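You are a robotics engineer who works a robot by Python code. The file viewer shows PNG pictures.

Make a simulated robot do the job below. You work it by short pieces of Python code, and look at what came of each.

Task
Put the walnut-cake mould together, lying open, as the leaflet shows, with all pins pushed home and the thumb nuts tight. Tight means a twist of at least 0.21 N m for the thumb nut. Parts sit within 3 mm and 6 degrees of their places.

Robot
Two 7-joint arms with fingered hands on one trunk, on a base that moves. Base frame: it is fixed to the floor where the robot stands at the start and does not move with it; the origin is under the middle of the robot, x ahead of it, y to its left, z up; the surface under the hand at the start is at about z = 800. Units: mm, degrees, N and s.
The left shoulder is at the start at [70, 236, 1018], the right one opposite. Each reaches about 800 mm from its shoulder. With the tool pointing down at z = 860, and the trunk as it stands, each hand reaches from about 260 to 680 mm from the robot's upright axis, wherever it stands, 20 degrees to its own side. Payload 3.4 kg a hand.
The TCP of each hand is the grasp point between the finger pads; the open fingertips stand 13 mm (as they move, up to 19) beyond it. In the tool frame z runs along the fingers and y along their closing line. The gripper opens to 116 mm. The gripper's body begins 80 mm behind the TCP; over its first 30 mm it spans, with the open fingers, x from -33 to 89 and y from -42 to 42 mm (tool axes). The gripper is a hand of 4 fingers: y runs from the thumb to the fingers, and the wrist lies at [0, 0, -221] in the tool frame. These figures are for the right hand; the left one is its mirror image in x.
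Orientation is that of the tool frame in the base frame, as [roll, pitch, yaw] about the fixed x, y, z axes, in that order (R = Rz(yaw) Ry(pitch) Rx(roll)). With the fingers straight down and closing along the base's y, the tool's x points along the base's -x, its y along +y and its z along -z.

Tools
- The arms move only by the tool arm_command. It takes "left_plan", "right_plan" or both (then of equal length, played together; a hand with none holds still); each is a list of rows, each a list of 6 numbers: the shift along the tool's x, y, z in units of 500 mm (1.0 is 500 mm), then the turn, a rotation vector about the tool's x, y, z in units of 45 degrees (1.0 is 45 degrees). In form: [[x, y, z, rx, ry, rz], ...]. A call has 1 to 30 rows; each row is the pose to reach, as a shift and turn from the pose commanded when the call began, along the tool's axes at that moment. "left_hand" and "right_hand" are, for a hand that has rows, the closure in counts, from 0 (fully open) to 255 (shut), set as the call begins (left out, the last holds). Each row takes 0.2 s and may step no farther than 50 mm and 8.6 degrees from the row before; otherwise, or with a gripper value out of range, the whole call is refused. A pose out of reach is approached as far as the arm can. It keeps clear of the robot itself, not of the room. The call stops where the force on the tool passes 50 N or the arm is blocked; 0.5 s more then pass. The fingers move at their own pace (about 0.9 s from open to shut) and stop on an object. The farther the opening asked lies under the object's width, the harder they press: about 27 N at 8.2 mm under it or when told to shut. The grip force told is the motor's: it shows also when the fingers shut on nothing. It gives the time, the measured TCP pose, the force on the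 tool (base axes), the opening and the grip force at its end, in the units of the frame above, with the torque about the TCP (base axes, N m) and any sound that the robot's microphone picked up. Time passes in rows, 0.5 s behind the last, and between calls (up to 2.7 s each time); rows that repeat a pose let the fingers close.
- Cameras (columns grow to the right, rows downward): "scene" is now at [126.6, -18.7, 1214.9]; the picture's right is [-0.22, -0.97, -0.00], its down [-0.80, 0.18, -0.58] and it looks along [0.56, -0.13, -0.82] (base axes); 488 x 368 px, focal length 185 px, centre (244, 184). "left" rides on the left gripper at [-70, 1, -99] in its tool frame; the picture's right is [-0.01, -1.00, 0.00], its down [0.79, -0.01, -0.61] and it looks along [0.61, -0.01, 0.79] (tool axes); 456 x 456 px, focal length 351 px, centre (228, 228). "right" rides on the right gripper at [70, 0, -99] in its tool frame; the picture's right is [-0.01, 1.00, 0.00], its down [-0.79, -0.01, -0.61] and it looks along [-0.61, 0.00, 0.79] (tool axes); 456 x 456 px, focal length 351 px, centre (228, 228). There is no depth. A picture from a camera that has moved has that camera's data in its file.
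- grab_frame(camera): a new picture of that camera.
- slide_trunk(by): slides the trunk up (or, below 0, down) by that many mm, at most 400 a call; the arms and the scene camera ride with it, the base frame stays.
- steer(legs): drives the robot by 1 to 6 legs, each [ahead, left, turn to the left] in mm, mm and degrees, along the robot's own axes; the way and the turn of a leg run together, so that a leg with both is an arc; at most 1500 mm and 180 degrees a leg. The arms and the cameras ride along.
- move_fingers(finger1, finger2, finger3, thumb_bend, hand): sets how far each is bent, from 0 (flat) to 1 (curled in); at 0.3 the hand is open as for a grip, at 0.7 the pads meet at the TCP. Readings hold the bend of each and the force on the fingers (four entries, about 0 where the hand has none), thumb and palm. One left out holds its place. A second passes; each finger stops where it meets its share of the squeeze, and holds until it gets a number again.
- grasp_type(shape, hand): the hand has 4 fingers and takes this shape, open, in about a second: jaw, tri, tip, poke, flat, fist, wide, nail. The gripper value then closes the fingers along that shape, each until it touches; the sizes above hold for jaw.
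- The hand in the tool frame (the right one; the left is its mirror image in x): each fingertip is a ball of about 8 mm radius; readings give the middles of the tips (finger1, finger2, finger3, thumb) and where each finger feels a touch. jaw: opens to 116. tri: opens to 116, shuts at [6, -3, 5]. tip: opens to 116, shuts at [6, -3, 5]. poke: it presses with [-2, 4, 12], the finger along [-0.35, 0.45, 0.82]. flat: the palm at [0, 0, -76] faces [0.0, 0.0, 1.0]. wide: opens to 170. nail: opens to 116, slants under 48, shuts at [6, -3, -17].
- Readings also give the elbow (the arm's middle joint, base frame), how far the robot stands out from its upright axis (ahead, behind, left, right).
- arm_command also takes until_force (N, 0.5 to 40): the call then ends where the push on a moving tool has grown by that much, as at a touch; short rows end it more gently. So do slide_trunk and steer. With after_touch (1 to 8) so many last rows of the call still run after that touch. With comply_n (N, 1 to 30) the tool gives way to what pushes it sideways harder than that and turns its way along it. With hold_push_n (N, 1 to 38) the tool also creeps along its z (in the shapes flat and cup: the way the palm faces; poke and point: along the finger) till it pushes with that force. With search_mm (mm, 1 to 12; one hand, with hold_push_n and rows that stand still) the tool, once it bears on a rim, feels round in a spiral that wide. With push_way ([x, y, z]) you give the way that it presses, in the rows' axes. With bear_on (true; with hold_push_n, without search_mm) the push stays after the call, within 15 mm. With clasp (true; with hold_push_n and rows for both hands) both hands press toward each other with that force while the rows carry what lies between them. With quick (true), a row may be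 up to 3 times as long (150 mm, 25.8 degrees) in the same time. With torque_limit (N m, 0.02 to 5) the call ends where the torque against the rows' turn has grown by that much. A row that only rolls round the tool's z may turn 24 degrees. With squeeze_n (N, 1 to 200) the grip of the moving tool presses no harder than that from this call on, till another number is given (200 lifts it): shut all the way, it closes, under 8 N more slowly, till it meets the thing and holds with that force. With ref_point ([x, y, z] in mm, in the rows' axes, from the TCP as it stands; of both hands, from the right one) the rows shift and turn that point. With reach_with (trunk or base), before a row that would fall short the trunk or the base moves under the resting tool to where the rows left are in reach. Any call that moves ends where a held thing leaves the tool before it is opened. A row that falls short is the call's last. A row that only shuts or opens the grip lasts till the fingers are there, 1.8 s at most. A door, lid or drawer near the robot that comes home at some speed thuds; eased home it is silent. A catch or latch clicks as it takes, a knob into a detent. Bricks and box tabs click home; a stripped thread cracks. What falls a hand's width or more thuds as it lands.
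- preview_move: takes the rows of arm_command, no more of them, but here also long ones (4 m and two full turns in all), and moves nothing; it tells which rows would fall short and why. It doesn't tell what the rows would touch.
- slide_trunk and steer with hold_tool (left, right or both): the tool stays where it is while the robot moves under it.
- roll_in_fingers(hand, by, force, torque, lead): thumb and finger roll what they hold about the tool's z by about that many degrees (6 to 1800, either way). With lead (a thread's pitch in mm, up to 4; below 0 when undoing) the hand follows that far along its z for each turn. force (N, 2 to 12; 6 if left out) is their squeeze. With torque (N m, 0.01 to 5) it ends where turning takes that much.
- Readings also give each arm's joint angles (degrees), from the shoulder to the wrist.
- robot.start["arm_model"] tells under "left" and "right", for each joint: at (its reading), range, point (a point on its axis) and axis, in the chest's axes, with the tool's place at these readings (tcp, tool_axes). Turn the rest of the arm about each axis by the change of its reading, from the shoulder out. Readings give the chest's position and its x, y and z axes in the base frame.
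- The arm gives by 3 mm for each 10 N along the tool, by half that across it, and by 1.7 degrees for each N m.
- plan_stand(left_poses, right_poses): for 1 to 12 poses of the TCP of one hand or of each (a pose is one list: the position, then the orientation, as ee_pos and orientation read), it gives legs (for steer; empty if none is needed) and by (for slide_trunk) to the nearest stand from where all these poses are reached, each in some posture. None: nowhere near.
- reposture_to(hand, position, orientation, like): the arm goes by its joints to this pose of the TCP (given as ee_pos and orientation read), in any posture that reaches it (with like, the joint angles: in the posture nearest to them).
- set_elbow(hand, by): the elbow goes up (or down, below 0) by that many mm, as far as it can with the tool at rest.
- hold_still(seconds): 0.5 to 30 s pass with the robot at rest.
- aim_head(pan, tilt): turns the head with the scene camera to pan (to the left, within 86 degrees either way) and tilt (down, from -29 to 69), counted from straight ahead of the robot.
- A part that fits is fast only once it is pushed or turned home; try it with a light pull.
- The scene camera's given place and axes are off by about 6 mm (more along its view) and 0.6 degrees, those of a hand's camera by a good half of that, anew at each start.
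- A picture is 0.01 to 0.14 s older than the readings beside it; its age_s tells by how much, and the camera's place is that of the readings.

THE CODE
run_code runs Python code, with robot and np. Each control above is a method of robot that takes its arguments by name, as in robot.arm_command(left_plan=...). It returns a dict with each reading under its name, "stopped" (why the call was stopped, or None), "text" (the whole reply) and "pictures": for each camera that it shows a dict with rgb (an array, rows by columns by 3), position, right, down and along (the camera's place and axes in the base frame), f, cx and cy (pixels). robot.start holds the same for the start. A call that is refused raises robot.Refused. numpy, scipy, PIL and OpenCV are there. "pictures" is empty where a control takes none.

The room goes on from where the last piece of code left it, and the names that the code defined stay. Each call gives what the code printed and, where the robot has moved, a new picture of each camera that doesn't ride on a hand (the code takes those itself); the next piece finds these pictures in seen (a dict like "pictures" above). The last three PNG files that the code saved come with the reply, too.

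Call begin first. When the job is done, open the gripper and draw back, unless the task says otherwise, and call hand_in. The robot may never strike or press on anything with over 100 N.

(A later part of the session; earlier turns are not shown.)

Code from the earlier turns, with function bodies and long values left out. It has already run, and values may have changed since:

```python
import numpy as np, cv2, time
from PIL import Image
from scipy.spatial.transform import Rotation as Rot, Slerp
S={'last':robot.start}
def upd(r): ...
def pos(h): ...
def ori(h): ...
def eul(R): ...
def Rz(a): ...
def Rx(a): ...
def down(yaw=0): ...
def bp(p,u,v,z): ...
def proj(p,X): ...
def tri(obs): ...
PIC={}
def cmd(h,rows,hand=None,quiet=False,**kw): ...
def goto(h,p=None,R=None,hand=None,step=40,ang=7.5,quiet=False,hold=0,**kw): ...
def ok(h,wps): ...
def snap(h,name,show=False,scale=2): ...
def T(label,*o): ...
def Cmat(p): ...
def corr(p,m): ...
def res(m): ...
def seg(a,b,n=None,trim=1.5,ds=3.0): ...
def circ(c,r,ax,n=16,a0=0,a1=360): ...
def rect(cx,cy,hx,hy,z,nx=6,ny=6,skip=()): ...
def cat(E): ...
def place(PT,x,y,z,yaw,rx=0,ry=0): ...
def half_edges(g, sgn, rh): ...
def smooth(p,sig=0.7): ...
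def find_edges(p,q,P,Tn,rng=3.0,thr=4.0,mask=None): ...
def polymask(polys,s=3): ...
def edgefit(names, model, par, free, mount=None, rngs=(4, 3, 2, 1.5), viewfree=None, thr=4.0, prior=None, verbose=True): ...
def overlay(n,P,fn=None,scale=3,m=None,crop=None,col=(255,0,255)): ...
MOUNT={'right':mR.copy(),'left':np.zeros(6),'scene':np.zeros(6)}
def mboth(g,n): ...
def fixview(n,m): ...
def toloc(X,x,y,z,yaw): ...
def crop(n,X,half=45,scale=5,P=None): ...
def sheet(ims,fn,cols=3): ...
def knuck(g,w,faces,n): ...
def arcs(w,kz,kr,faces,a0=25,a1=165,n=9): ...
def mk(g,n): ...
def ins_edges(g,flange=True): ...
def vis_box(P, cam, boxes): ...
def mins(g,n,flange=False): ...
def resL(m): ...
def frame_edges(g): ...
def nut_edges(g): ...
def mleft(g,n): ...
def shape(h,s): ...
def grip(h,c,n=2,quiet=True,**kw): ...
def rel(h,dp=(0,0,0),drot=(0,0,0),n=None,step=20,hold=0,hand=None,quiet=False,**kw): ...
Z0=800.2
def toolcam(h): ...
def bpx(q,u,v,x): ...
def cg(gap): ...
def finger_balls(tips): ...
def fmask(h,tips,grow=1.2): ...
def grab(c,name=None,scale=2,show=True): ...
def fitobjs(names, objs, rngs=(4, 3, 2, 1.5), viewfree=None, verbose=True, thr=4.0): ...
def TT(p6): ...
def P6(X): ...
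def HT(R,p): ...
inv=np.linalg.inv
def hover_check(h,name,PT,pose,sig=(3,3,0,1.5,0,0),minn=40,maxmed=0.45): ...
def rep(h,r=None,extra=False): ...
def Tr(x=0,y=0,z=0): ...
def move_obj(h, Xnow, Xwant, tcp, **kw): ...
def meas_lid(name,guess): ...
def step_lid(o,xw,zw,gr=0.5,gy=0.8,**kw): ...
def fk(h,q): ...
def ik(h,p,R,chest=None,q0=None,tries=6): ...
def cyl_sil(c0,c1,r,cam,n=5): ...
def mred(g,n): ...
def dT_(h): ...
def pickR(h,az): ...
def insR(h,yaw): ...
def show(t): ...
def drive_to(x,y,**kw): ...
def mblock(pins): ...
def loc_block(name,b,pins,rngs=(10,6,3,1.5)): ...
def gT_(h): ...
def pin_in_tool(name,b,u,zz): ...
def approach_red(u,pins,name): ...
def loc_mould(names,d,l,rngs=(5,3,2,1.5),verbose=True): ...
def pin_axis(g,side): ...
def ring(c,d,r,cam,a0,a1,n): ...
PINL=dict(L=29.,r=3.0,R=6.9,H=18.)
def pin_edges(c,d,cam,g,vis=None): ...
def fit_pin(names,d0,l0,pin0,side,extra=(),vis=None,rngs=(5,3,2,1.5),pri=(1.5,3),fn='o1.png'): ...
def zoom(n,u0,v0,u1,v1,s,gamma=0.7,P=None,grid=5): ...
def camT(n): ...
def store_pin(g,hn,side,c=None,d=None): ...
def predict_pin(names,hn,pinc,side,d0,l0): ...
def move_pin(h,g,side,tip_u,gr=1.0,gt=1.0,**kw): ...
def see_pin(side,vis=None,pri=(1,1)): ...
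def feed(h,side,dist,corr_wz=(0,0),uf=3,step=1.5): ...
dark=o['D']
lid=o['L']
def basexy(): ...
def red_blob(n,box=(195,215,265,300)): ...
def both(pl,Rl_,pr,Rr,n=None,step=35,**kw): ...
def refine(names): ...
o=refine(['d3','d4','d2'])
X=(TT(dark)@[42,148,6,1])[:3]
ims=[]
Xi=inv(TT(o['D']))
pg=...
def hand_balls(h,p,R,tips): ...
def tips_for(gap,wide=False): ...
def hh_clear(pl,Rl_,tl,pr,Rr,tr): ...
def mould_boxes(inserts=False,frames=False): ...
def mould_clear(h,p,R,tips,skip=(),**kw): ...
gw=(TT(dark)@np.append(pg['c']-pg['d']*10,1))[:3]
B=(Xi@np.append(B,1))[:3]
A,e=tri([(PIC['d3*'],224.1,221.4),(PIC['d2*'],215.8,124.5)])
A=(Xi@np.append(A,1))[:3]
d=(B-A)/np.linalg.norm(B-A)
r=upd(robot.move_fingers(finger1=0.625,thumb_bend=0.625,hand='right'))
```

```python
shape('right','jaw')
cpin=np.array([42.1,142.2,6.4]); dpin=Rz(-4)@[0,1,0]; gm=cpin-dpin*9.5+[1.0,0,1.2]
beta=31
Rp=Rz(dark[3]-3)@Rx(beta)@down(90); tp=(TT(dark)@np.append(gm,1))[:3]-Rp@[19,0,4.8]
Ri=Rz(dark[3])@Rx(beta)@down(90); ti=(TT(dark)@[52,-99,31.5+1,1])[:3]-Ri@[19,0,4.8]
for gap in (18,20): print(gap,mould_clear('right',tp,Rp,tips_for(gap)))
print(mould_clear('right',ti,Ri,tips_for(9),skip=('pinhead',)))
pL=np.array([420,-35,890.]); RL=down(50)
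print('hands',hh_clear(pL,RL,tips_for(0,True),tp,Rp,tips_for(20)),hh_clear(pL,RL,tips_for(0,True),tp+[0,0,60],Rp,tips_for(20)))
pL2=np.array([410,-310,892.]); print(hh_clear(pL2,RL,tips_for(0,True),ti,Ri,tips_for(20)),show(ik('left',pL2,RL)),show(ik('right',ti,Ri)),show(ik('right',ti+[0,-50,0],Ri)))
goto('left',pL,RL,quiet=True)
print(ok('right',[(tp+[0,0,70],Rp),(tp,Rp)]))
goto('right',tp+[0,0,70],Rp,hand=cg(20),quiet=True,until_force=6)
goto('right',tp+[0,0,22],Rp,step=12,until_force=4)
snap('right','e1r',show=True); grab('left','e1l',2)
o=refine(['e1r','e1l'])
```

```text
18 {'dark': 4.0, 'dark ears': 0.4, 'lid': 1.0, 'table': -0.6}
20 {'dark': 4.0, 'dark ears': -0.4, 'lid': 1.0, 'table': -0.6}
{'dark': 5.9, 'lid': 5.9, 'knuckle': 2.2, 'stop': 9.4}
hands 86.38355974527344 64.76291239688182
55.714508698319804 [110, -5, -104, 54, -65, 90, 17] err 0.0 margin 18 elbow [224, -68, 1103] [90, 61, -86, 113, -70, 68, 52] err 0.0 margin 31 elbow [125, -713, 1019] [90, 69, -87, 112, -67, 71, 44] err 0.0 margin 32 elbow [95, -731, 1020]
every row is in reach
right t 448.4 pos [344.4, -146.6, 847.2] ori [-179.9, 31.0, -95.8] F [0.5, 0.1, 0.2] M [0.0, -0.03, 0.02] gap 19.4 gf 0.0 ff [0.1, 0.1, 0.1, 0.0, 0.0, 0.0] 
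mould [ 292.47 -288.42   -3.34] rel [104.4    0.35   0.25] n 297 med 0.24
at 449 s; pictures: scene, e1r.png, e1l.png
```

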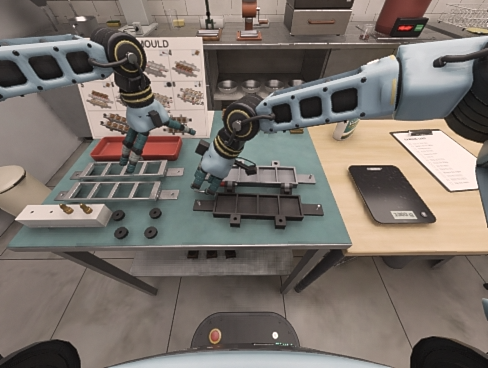

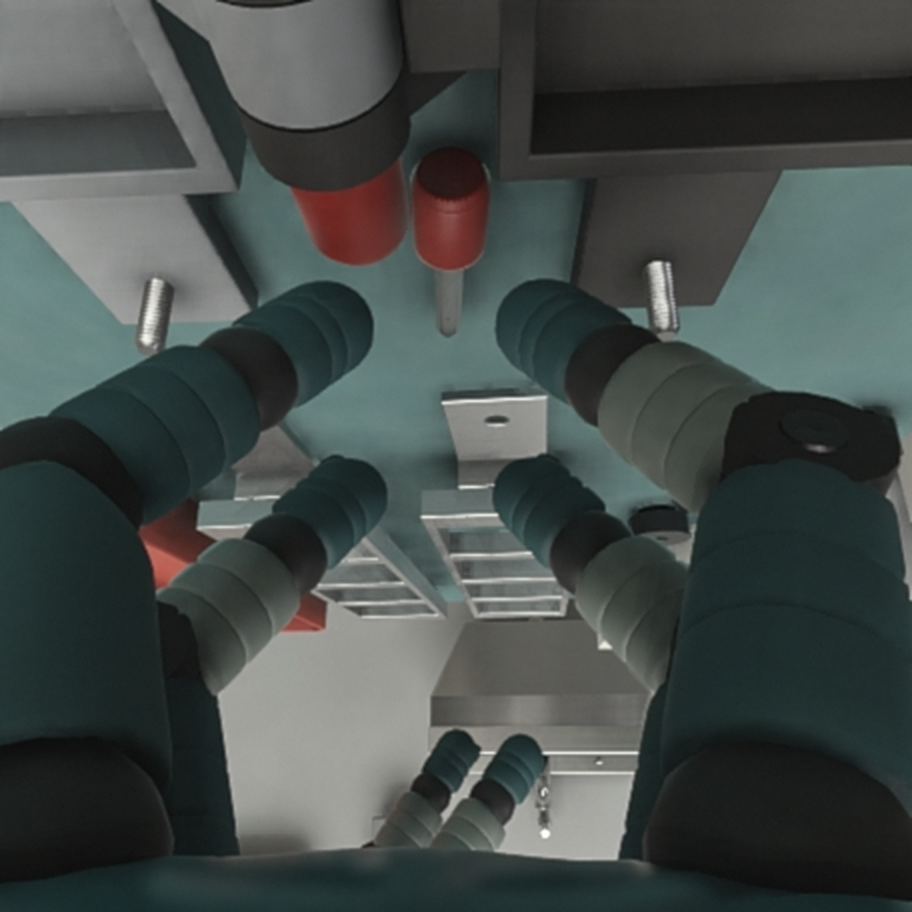

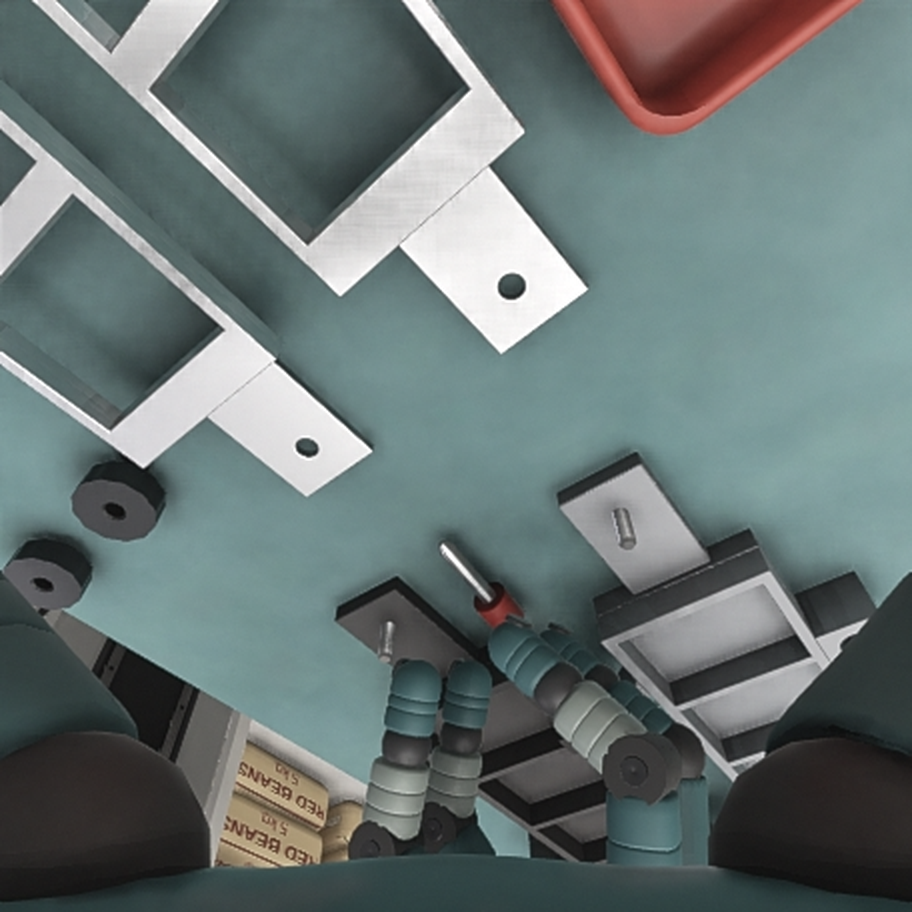

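```python
def fit_pin_world(names,c0,d0,pri,vis=None,rngs=(4,2.5,1.5),verbose=False):
    # pin pose in the base frame, cameras as given
    a0=np.degrees(np.arctan2(d0[1],d0[0])); e0=np.degrees(np.arcsin(d0[2]))
    def ax(g): 
        a=np.radians(g['a']);e=np.radians(g['e']); return np.array([g['x'],g['y'],g['z']]),np.array([np.cos(a)*np.cos(e),np.sin(a)*np.cos(e),np.sin(e)])
    def model(g,n):
        c,d=ax(g); return pin_edges(c,d,corr(PIC[n],MOUNT[PIC[n]['cam']])['position'],PINL,vis)
    par=dict(x=c0[0],y=c0[1],z=c0[2],a=a0,e=e0)
    g=edgefit(names,model,par,list(par),rngs=rngs,thr=3,prior={k:(par[k],s) for k,s in zip(par,pri)},verbose=verbose)
    c,d=ax(g); return c,d,[model(g,n)[0] for n in names],g
cw=(TT(dark)@np.append(cpin,1))[:3]; dw=Rz(dark[3])@dpin
PIC['e1r']['mask']=None
c,d,Ps,g=fit_pin_world(['e1r'],cw,dw,(2,2,0.5,2,0.3),verbose=True)
p=PIC['e1r']; e=(c-d*9.5)-(p['tcp']+p['R']@[19,0,4.8]); print('to go',e,'pin az',g['a'],'tool az',eul(p['R']))
a=zoom('e1r',180,60,270,180,6,P=Ps[0])
rel('right',e+[0.6,0,8],step=5,until_force=2.5)
p=snap('right','e2r'); p['mask']=None
c,d,Ps,g=fit_pin_world(['e2r'],c,d,(2,2,0.5,2,0.3),verbose=True)
e=(c-d*9.5)-(p['tcp']+p['R']@[19,0,4.8]); print('to go',e)
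sheet([a,zoom('e2r',180,100,270,220,6,P=Ps[0])],'o1.png',2)
```

```text
fit: n 44 med 0.16 rms 0.37 {'x': 342.76, 'y': -147.29, 'z': 805.13, 'a': 82.64, 'e': 0.1}
to go [ -2.08   3.7  -27.87] pin az 82.6400392475114 tool az [-179.94   30.92  -95.73]
right t 450.5 pos [344.7, -142.0, 827.0] ori [-179.9, 31.0, -95.8] F [-0.2, 0.1, -0.3] M [0.0, 0.01, 0.01] gap 19.4 gf 0.0 ff [0.0, 0.0, 0.0, 0.0, 0.1, 0.0] 
fit: n 43 med 0.26 rms 0.4 {'x': 343.48, 'y': -145.12, 'z': 804.75, 'a': 82.55, 'e': 0.15}
to go [-1.56  1.99 -8.1 ]
at 451 s; pictures: scene, o1.png
```

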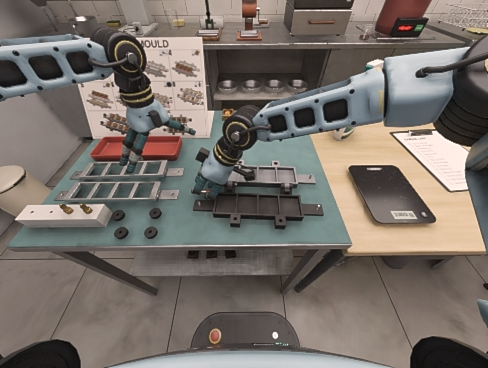

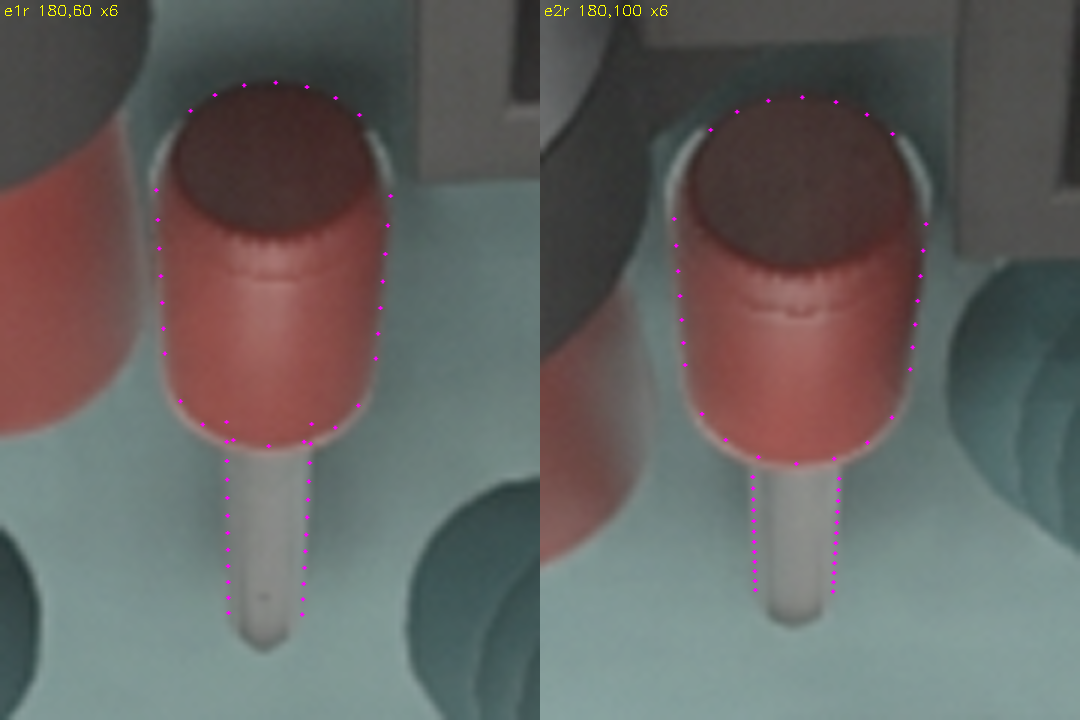

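```python
r=rel('right',[-1.0,0.8,-9],n=12,until_force=2.5); rep('right',extra=True)
p=snap('right','e3r'); p['mask']=None
c,d,Ps,g=fit_pin_world(['e3r'],c,d,(2,2,0.5,2,0.3),verbose=True)
e=(c-d*9.5)-(p['tcp']+p['R']@[19,0,4.8]); print('head centre from the tips',e,'tip z',(p['tcp']+p['R']@[19,0,4.8])[2])
Image.fromarray(zoom('e3r',130,90,310,250,6,P=Ps[0])).save('o1.png')
```

```text
right t 453.3 pos [344.9, -143.4, 823.3] ori [-179.9, 31.0, -95.8] F [0.1, 0.0, 0.1] M [0.02, -0.01, -0.01] gap 19.8 gf 0.0 ff [0.0, 0.0, 0.1, 0.1, 0.0, 0.1] STOP: stopped in row 9 (right hand): the force on the tool changed by as much as was asked; the commanded pose now lies on the row's line, as far along as the tool got
right t 453.3 pos [344.9, -143.4, 823.3] ori [-179.9, 31.0, -95.8] F [0.1, 0.0, 0.1] M [0.02, -0.01, -0.01] gap 19.8 gf 0.0 ff [0.0, 0.0, 0.1, 0.1, 0.0, 0.1] STOP: stopped in row 9 (right hand): the force on the tool changed by as much as was asked; the commanded pose now lies on the row's line, as far along as the tool got
   > right joints allow a turn about the tool's z of: [150.0, -250.0]
  joints [118.2, 10.1, -120.9, 95.6, -50.6, 35.0, 69.4] tips [[19.1, 18.8, 4.4], [-18.7, 18.7, 4.7], [-18.6, -18.0, 5.5], [18.3, -17.9, 4.6]] touch None elbow [216.0, -514.1, 1130.7]
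fit: n 46 med 0.21 rms 0.52 {'x': 343.14, 'y': -145.88, 'z': 804.45, 'a': 82.78, 'e': 0.19}
head centre from the tips [-1.12  0.89 -5.71] tip z 810.1333813871561
at 454 s; pictures: scene, o1.png
```

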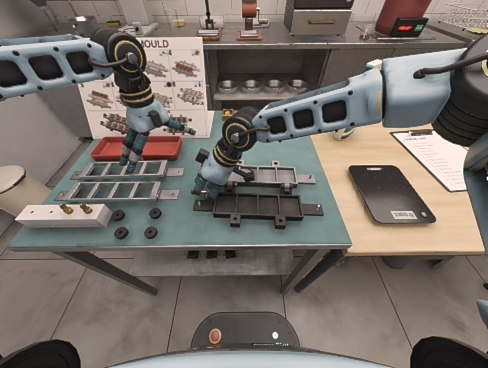

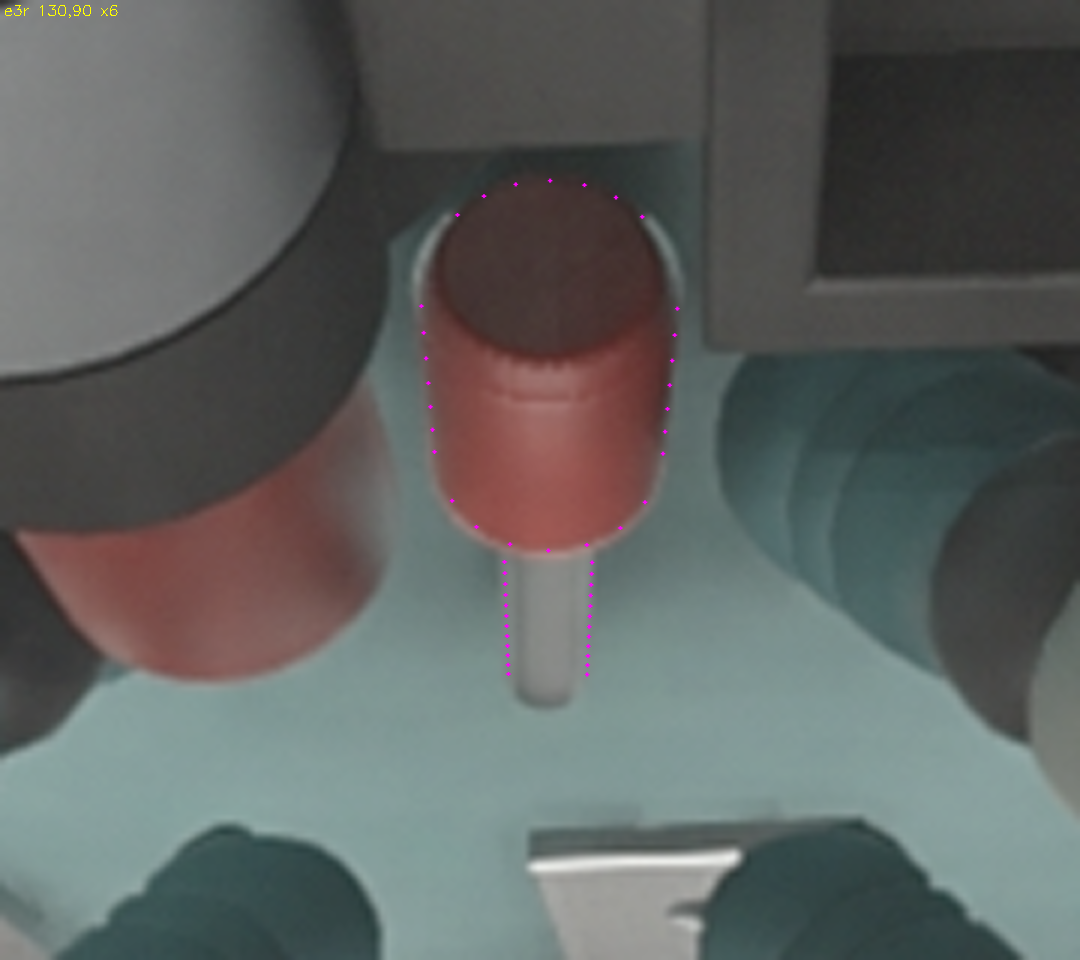

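```python
for k in range(3):
    r=rel('right',[-0.2,0,-0.9],n=2,hold=3); print('   touch',r.get('right_touch'))
    if r['right_mean force'][2]>2.5: break
p=grab('right','e3r',show=False); p['mask']=None
c,d,Ps,g=fit_pin_world(['e3r'],c,d,(2,2,0.5,2,0.3),verbose=True)
e=(c-d*9.5)-(p['tcp']+p['R']@[19,0,4.8]); print('head centre from the tips',e,'tip z',(p['tcp']+p['R']@[19,0,4.8])[2])
grab('left','e3l',show=False); uv=proj(corr(PIC['e3l'],MOUNT['left']),c).astype(int)
Image.fromarray(zoom('e3l',uv[0]-80,uv[1]-60,uv[0]+100,uv[1]+100,6)).save('o1.png')
```

```text
right t 455.1 pos [344.6, -143.4, 823.0] ori [180.0, 31.0, -95.9] F [-0.25, 0.89, 3.63] M [0.02, 0.01, -0.01] gap 19.9 gf 0.0 ff [1.8, 0.1, 0.0, 0.1, 1.4, 0.1] 
   touch [[23.0, 19.9, 13.9], None, None, [22.9, -19.0, 13.6]]
fit: n 42 med 0.25 rms 0.43 {'x': 343.85, 'y': -145.55, 'z': 804.67, 'a': 82.38, 'e': 0.24}
head centre from the tips [-0.82  1.08 -5.37] tip z 809.994874743634
at 455 s; pictures: scene, o1.png
```

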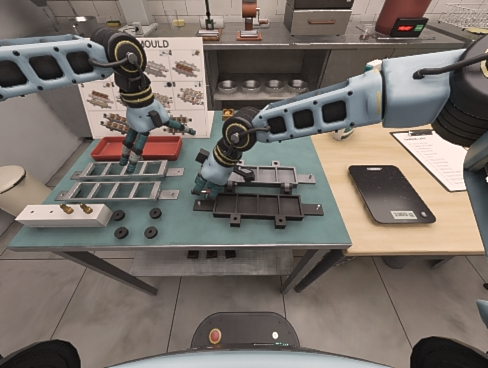

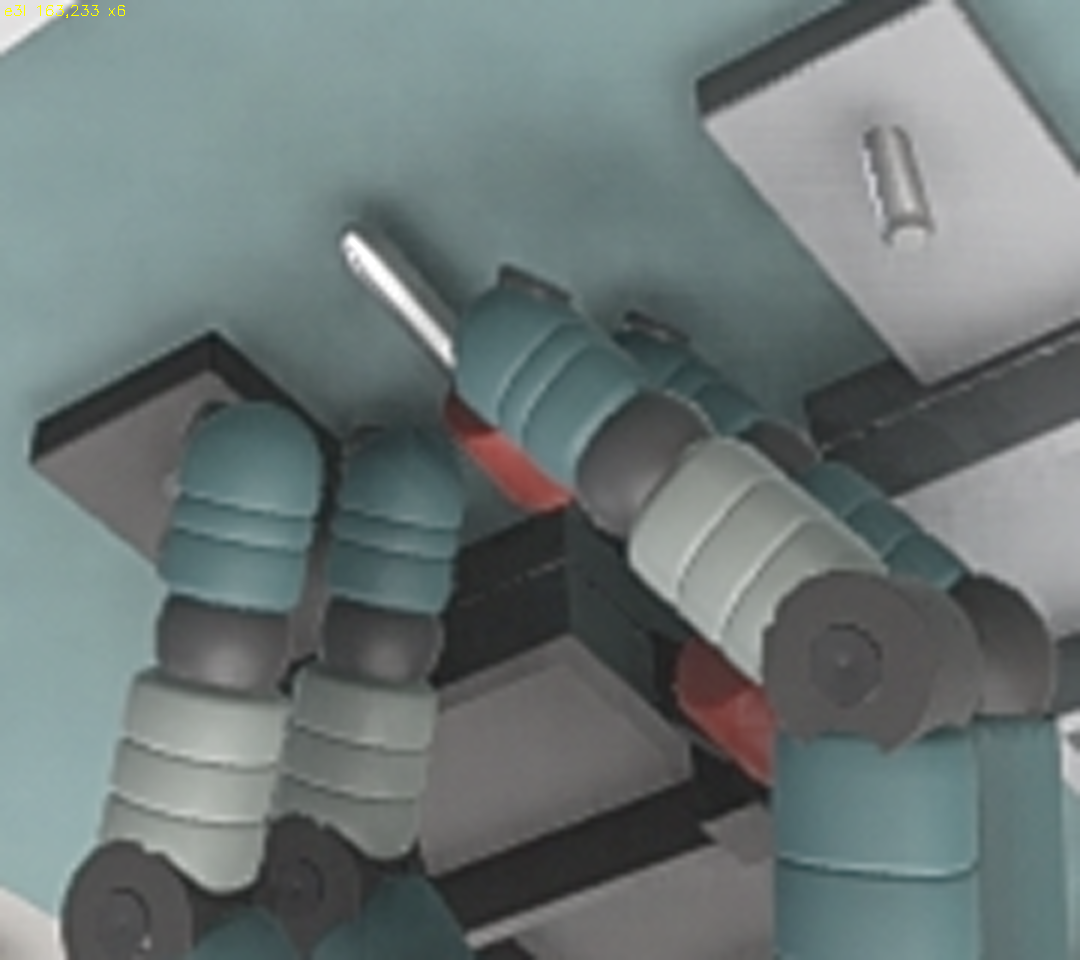

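```python
rel('right',[-0.6,0,0.8],n=2,quiet=True)
grip('right',255,8,quiet=False,squeeze_n=4); rep('right',extra=True)
grab('right','t0',show=False)
rel('right',[0,0,4.5],n=3,hold=1)
ims=[]
for k in range(3):
    grab('right','t%d'%(k+1),show=False); print(S['last']['t'],red_blob('t%d'%(k+1),(198,110,255,215)),S['last']['right_finger forces'])
    if k<2: upd(robot.hold_still(seconds=4))
sheet([zoom('t%d'%k,175,110,275,240,4) for k in range(4)],'o1.png',4)
```

```text
right t 457.5 pos [342.1, -142.9, 824.7] ori [180.0, 31.0, -95.9] F [-1.24, 0.02, 3.21] M [-0.04, 0.07, -0.03] gap 4.4 gf 4.3 ff [7.5, 0.1, 0.0, 0.0, 4.5, 0.0] 
right t 457.5 pos [342.1, -142.9, 824.7] ori [180.0, 31.0, -95.9] F [-1.24, 0.02, 3.21] M [-0.04, 0.07, -0.03] gap 4.4 gf 4.3 ff [7.5, 0.1, 0.0, 0.0, 4.5, 0.0] 
   > right joints allow a turn about the tool's z of: [150.0, -250.0]
  joints [118.2, 10.1, -120.9, 95.7, -50.6, 35.0, 69.5] tips [[18.4, 14.5, 5.6], [-19.4, 6.0, 3.7], [-19.3, -5.8, 4.1], [18.6, -11.0, 5.2]] touch [[20.9, 11.0, 9.5], None, None, [18.6, -4.8, 6.1]] elbow [217.3, -513.1, 1133.4]
right t 459.2 pos [343.5, -141.5, 828.4] ori [-179.9, 31.0, -95.8] F [0.5, 0.6, -0.3] M [0.01, -0.03, 0.01] gap 3.3 gf 2.7 ff [3.9, 0.1, 0.1, 0.0, 3.8, 0.0] 
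459.2 [ 221.01  150.62 1933.03  120.    181.  ] [3.9, 0.1, 0.1, 0.0, 3.8, 0.0]
463.2 [ 222.27  150.61 1929.91  120.    181.  ] [3.8, 0.0, 0.1, 0.1, 3.7, 0.1]
467.2 [ 222.43  150.52 1935.18  120.    181.  ] [3.8, 0.1, 0.0, 0.0, 3.7, 0.0]
at 467 s; pictures: scene, o1.png
```

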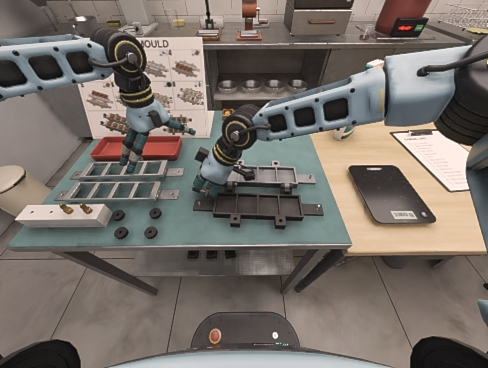

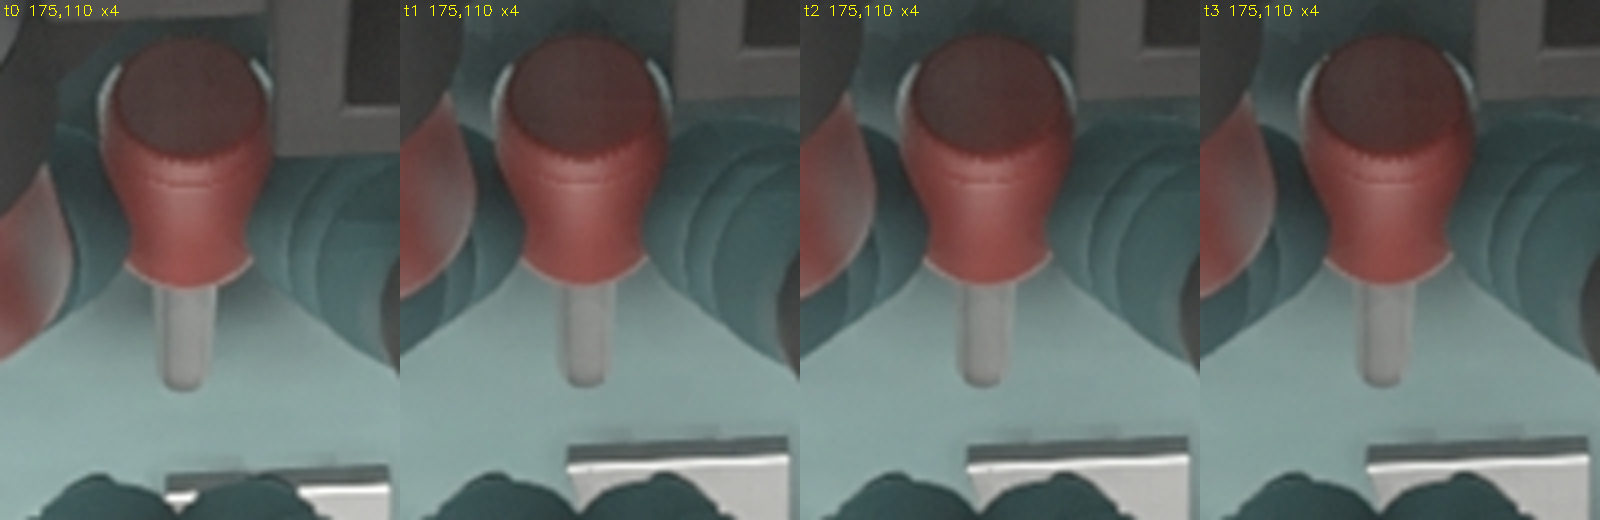

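```python
def smooth_rel(h,dp,drot=(0,0,0),vmax=12,**kw):
    R0=ori(h); dp=np.array(dp,float); dr=np.array(drot,float)
    n=int(min(30,max(3,np.ceil(1.57*max(np.linalg.norm(dp)/vmax,np.linalg.norm(dr)/3)))))
    s=(1-np.cos(np.pi*np.arange(1,n+1)/n))/2
    return cmd(h,[[float(v) for v in list(R0.T@dp*t/500)+list(R0.T@dr*t/45)] for t in s],**kw)
def held(h,idx,fmin=1.5): ff=S['last'][h+'_finger forces']; return min(ff[i] for i in idx)>fmin
# pin in the tool frame (from the last picture on the table)
p=PIC['t3']; p['mask']=None
cT=np.array([19,0,4.8])+p['R'].T@np.array([0,0,-4.3])+p['R'].T@d*9
c1,d1,Ps,g=fit_pin_world(['t3'],p['tcp']+p['R']@cT,d,(2,2,1,2,1),verbose=True)
cT=p['R'].T@(c1-p['tcp']); dTl=p['R'].T@d1; print(cT,dTl)
smooth_rel('right',[0,0,48],vmax=8)
if held('right',(0,4)):
    Rt=Rot.from_rotvec(np.cross(ori('right')@dTl,Rz(dark[3])@[0,1,0])).as_matrix()
    tgt=(TT(dark)@[52,-89.5-44,58,1])[:3]-Rt@ori('right')@cT
    smooth_rel('right',tgt-pos('right'),Rot.from_matrix(Rt).as_rotvec(degrees=True),vmax=15)
if held('right',(0,4)):
    smooth_rel('right',[0,0,-21],vmax=6)
    print(hh_clear(pL2,RL,tips_for(0,True),pos('right'),ori('right'),tips_for(8)))
    goto('left',pL2,RL,step=25,until_force=None) if False else goto('left',pL2,RL,step=25)
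    snap('left','q1l'); grab('right','q1r',show=False); rep('right')
    print(red_blob('q1r',(198,110,255,215)))
    o=refine(['q1l','q1r'])
    uv=proj(PIC['q1l*'],(TT(dark)@[52,-120,36,1])[:3]).astype(int)
    sheet([zoom('q1l*',uv[0]-50,uv[1]-50,uv[0]+50,uv[1]+50,7),zoom('q1r*',175,115,275,215,7)],'o1.png',2)
```

```text
fit: n 38 med 0.41 rms 0.73 {'x': 342.92, 'y': -144.23, 'z': 807.88, 'a': 83.38, 'e': 2.01}
[12.74  0.71 16.05] [-0.88 -0.02  0.48]
right t 469.6 pos [343.1, -141.9, 876.2] ori [-179.9, 31.0, -95.8] F [0.8, -0.1, -0.4] M [0.0, 0.0, -0.02] gap 3.4 gf 2.9 ff [3.6, 0.1, 0.1, 0.0, 3.7, 0.0] 
right t 476.7 pos [338.1, -421.9, 879.2] ori [179.7, 28.9, -92.7] F [-0.5, -0.6, -0.3] M [0.01, -0.03, -0.01] gap 3.4 gf 2.4 ff [4.0, 0.1, 0.0, 0.0, 4.1, 0.1] 
right t 478.3 pos [336.5, -421.4, 857.0] ori [179.7, 28.9, -92.7] F [-0.5, -0.4, 0.4] M [-0.01, -0.01, 0.0] gap 3.4 gf 2.6 ff [3.9, 0.1, 0.1, 0.0, 4.0, 0.0] 
72.1917556950574
left t 481.2 pos [409.0, -310.1, 892.6] ori [179.7, -0.1, -129.9] F [0.2, 0.7, 0.0] M [0.02, -0.02, 0.0] gap 169.2 gf 0.1 ff [0.1, 0.0, 0.0, 0.0, 0.0, 0.1] 
right t 481.8 pos [336.6, -422.1, 857.9] ori [179.9, 28.9, -92.7] F [0.02, 0.12, 0.1] M [0.0, -0.01, 0.0] gap 3.4 gf 3.0 ff [3.8, 0.0, 0.0, 0.0, 4.0, 0.0] 
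[ 221.39  148.07 2159.24  118.    181.  ]
mould [ 292.07 -288.2    -3.18] rel [104.24  -0.1    0.1 ] n 565 med 0.15
at 482 s; pictures: scene, o1.png
```

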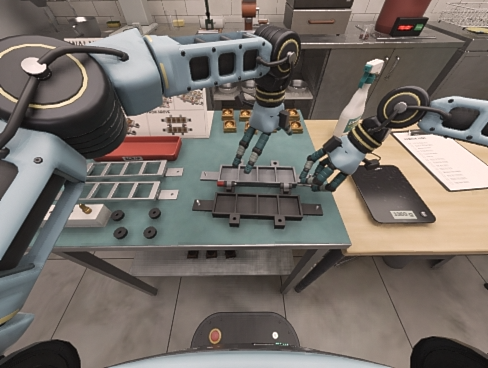

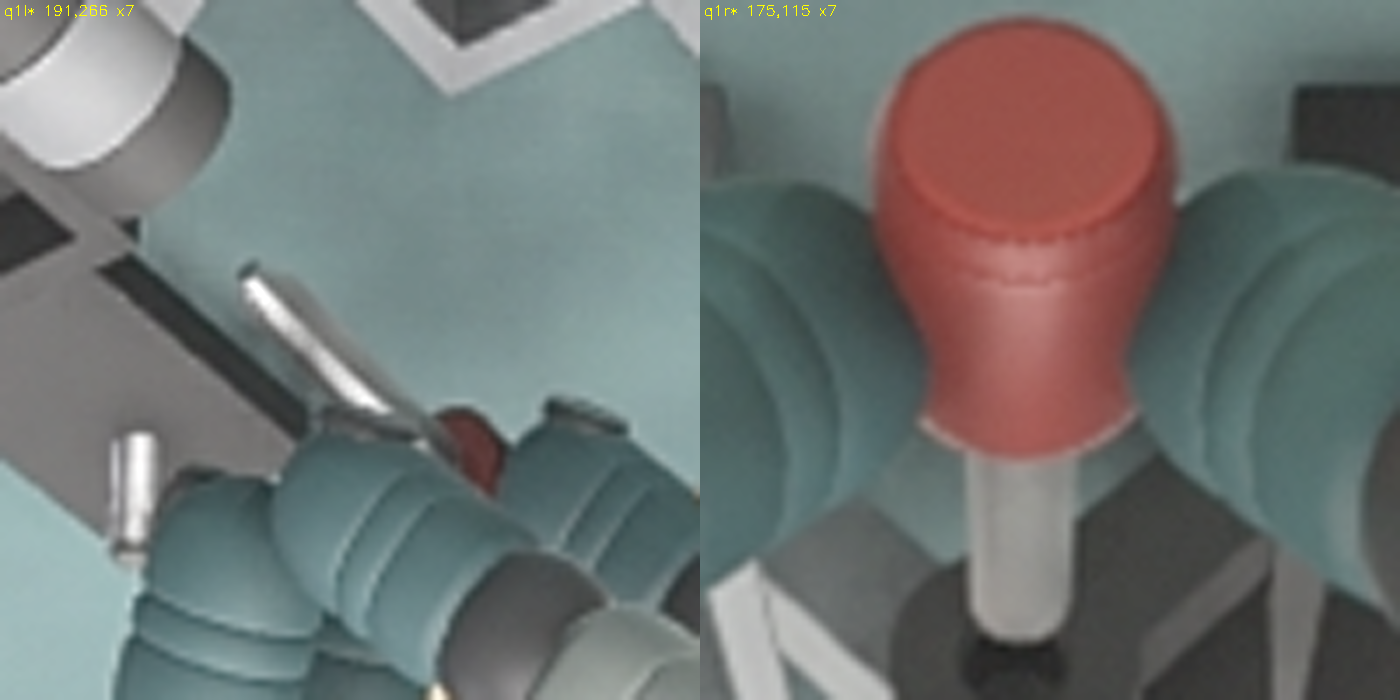

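```python
Xi=inv(TT(o['D']))
B,e=tri([(PIC['q1l*'],229.9,307.9),(PIC['q1r*'],220.7,200.6)]); print(e); B=(Xi@np.append(B,1))[:3]
A,e=tri([(PIC['q1l*'],253.9,332.4),(PIC['q1r*'],221.6,164.9)]); print(e); A=(Xi@np.append(A,1))[:3]
d=(B-A)/np.linalg.norm(B-A); print(A,B,np.linalg.norm(B-A),np.degrees(np.arcsin(d)))
pr=PIC['q1r*']
P=np.vstack([circ(A,6.9,'y',24)[0],circ(A-d*18,6.9,'y',24)[0],circ(B,2.9,'y',12)[0],[B+4*d],circ([52,-89.5,31.5],8.75,'y',24)[0],circ([52,-89.5,31.5],3.3,'y',12)[0]]); P=P@TT(o['D'])[:3,:3].T+o['D'][:3]
sheet([zoom('q1l*',191,266,291,366,7,P=P),zoom('q1r*',175,115,275,215+0,7,P=P)],'o1.png',2)
print('grip point',(Xi@np.append(pr['tcp']+pr['R']@[19,0,4.8],1))[:3])
```

```text
[array([-0.3,  0.2]), array([-0.5, -0.2])]
[array([-0.4,  0.2]), array([-0.8, -0.4])]
[  50.82 -138.65   38.39] [  51.54 -108.68   36.87] 30.01314123539875 [ 1.37 86.8  -2.89]
grip point [  52.19 -145.45   44.  ]
at 482 s; pictures: o1.png
```

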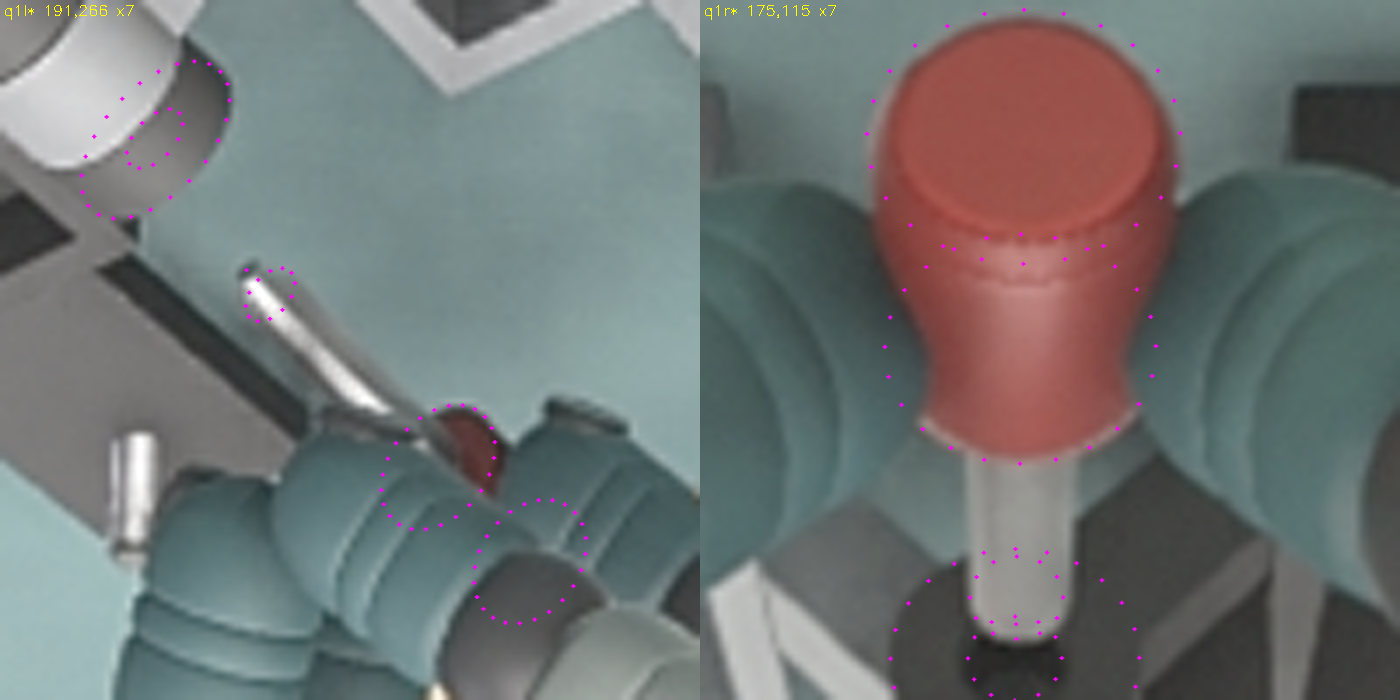

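```python
A2=A+[0.3,0,-0.25]; d=(B-A2)/np.linalg.norm(B-A2)
pg=dict(o=o,c=A2,d=d,tip=A2+33*d)
pinc=store_pin(pg,'q1r',-1)
move_pin('right',pg,-1,5,step=2,until_force=2)
def see_pin2():
    snap('left','q2l'); grab('right','q2r',show=False)
    p0=predict_pin(['q2l','q2r'],'q2r',pinc,-1,dark,lid); o=refine(['q2l','q2r'])
    c,d=pin_axis(p0,-1)
    P=np.vstack([circ(c,6.9,'y',24)[0],circ(c+30*d,2.9,'y',12)[0],[c+34*d],circ([52,-89.5,31.5],8.75,'y',24)[0],circ([52,-89.5,31.5],3.3,'y',12)[0]]); P=P@TT(o['D'])[:3,:3].T+o['D'][:3]
    sheet([zoom('q2l*',191,256,271,336,9,P=P),zoom('q2r*',181,160,261,240,9,P=P)],'o1.png',2)
    print(red_blob('q2r',(198,110,255,215)),S['last']['right_finger forces'])
    return dict(o=o,c=c,d=d,tip=c+33*d)
pg=see_pin2()
```

```text
right t 483.7 pos [339.5, -412.2, 851.2] ori [180.0, 31.1, -91.6] F [-0.4, 0.3, 0.6] M [0.02, 0.01, 0.01] gap 3.4 gf 3.1 ff [3.9, 0.0, 0.0, 0.0, 3.9, 0.0] 
  own camera says: head [  0.64 -37.76  -0.47] tip [ 0.53 -4.76 -0.5 ] yaw/elev [-0.2  -0.05]
mould [ 292.08 -288.42   -3.19] rel [104.22  -0.02   0.12] n 575 med 0.16
[ 221.28  147.96 2156.52  118.    181.  ] [3.9, 0.0, 0.0, 0.1, 3.9, 0.0]
at 484 s; pictures: scene, o1.png
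```

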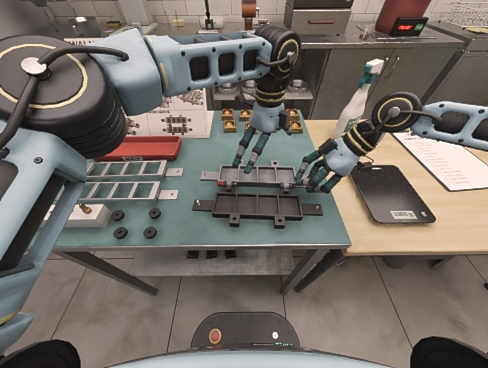

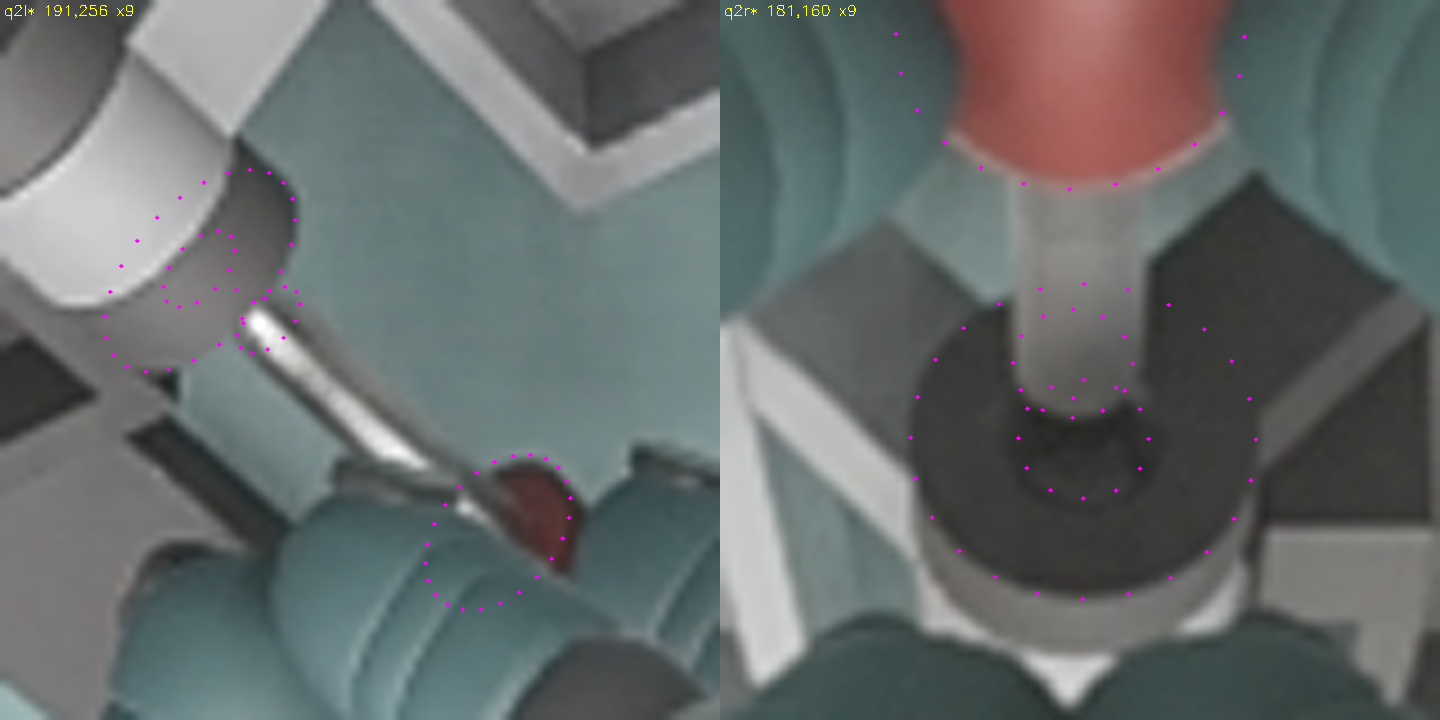

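```python
st=feed('right',-1,10,(-0.25,0.4),uf=1.5)
pg=see_pin2()
if not st:
    st=feed('right',-1,10,(-0.6*(pg['c'][0]-52.35),-0.6*(pg['c'][2]-31.5)),uf=1.5)
    pg=see_pin2()
```

```text
fed 10 F(mould axes) [0.07 0.07 0.09] ff [3.9, 0.0, 0.0, 0.0, 3.8, 0.1]
  own camera says: head [  0.28 -27.57  -0.04] tip [ 0.17  5.43 -0.04] yaw/elev [-0.18  0.01]
mould [ 292.32 -288.17   -3.17] rel [104.24  -0.05   0.09] n 570 med 0.15
[ 221.4   147.97 2191.51  118.    181.  ] [4.0, 0.0, 0.0, 0.0, 3.9, 0.1]
fed 10 F(mould axes) [ 0.12  0.26 -0.33] ff [3.8, 0.0, 0.1, 0.0, 3.9, 0.0]
  own camera says: head [  0.55 -17.52   0.19] tip [ 0.45 15.48  0.19] yaw/elev [-0.17 -0.01]
mould [ 292.15 -288.42   -3.17] rel [104.26  -0.04   0.11] n 574 med 0.15
[ 221.36  147.96 2224.57  117.    182.  ] [4.0, 0.0, 0.0, 0.0, 3.9, 0.0]
at 490 s; pictures: scene, o1.png
```

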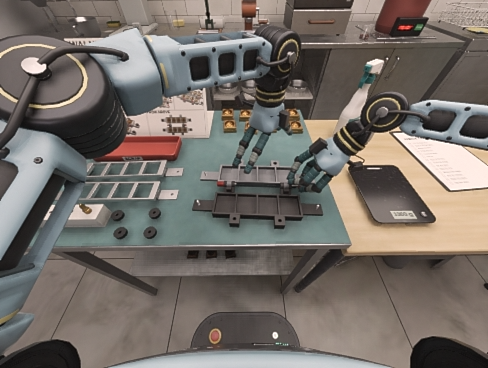

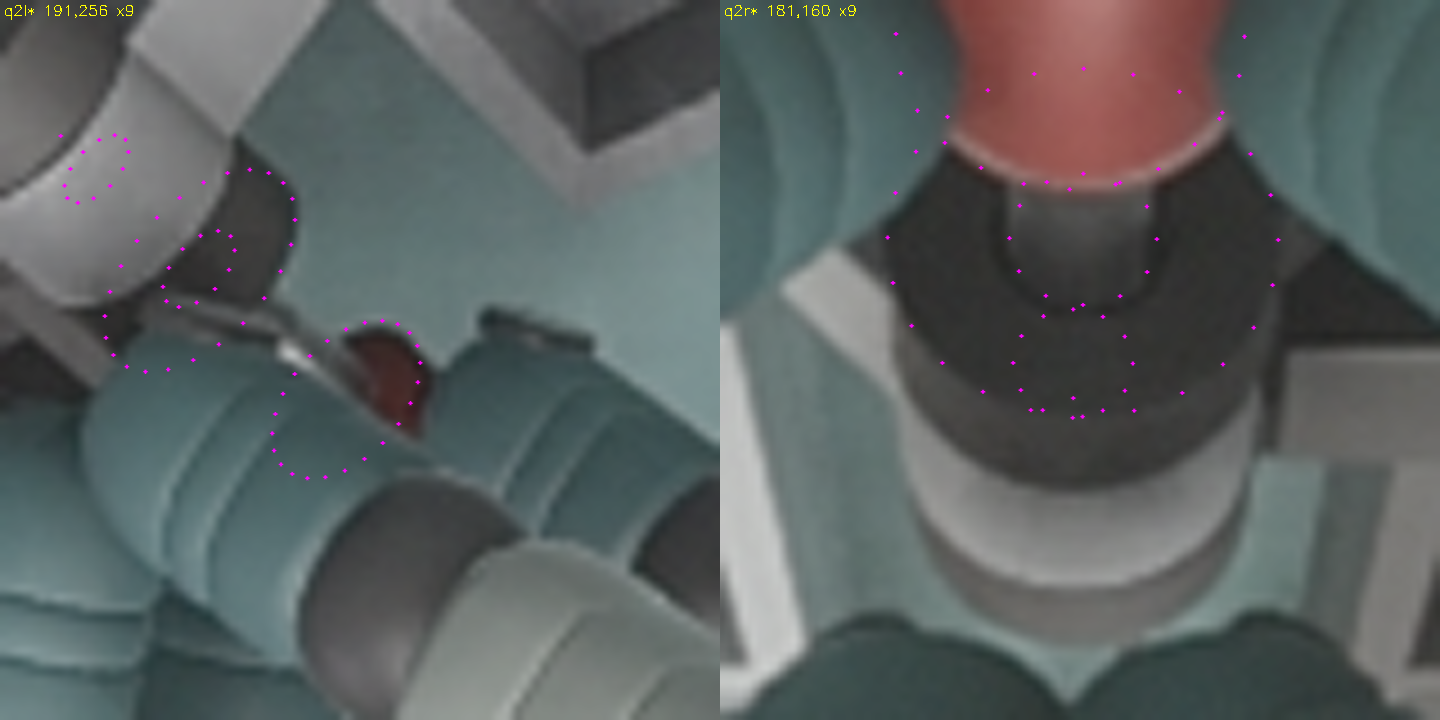

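```python
st=feed('right',-1,11,(-0.15,-0.1),uf=1.5)
pg=see_pin2()
if not st:
    st=feed('right',-1,-89.5-pg['c'][1]+2,(-0.5*(pg['c'][0]-52.35),-0.5*(pg['c'][2]-31.5)),uf=2,step=0.8)
    pg=see_pin2()
rep('right',extra=True)
```

```text
fed 11 F(mould axes) [ 0.39 -0.37 -0.4 ] ff [3.8, 0.0, 0.0, 0.1, 3.9, 0.0]
  own camera says: head [ 0.05 -7.42  0.27] tip [-0.06 25.58  0.25] yaw/elev [-0.2  -0.04]
mould [ 292.11 -288.33   -3.18] rel [104.28  -0.02   0.12] n 566 med 0.14
[ 221.53  147.73 2232.78  117.    182.  ] [3.7, 0.0, 0.0, 0.1, 3.9, 0.0]
right t 496.8 pos [340.9, -373.1, 850.9] ori [180.0, 31.1, -91.6] F [-0.1, 0.3, 1.3] M [-0.01, 0.01, 0.01] gap 3.4 gf 3.0 ff [3.5, 0.1, 0.1, 0.0, 3.4, 0.1] STOP: stopped in row 12 (right hand): the force on the tool changed by as much as was asked; the commanded pose now lies on the row's line, as far along as the tool got
fed 9.415152565955054 F(mould axes) [0.21 0.39 1.29] ff [3.6, 0.1, 0.1, 0.0, 3.5, 0.0]
  own camera says: head [0.57 0.93 0.55] tip [ 0.47 33.93  0.51] yaw/elev [-0.18 -0.06]
mould [ 291.92 -288.48   -3.17] rel [104.31  -0.01   0.12] n 559 med 0.16
[ 221.27  141.69 2278.68  111.    178.  ] [3.7, 0.0, 0.1, 0.0, 3.5, 0.0]
right t 498.0 pos [341.0, -373.2, 850.8] ori [180.0, 31.1, -91.6] F [-0.14, 0.5, 1.49] M [-0.02, 0.03, -0.04] gap 3.4 gf 3.2 ff [3.7, 0.0, 0.1, 0.0, 3.5, 0.0] 
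  joints [120.8, 55.7, -121.2, 112.8, -54.0, 55.6, 43.8] tips [[19.2, 13.1, 5.0], [-18.8, 8.1, 3.9], [-19.3, -5.8, 4.1], [18.6, -10.4, 5.1]] touch [[20.2, 7.7, 7.3], None, None, [20.3, -4.0, 6.9]] elbow [126.0, -700.1, 1094.0]
at 498 s; pictures: scene, o1.png
```

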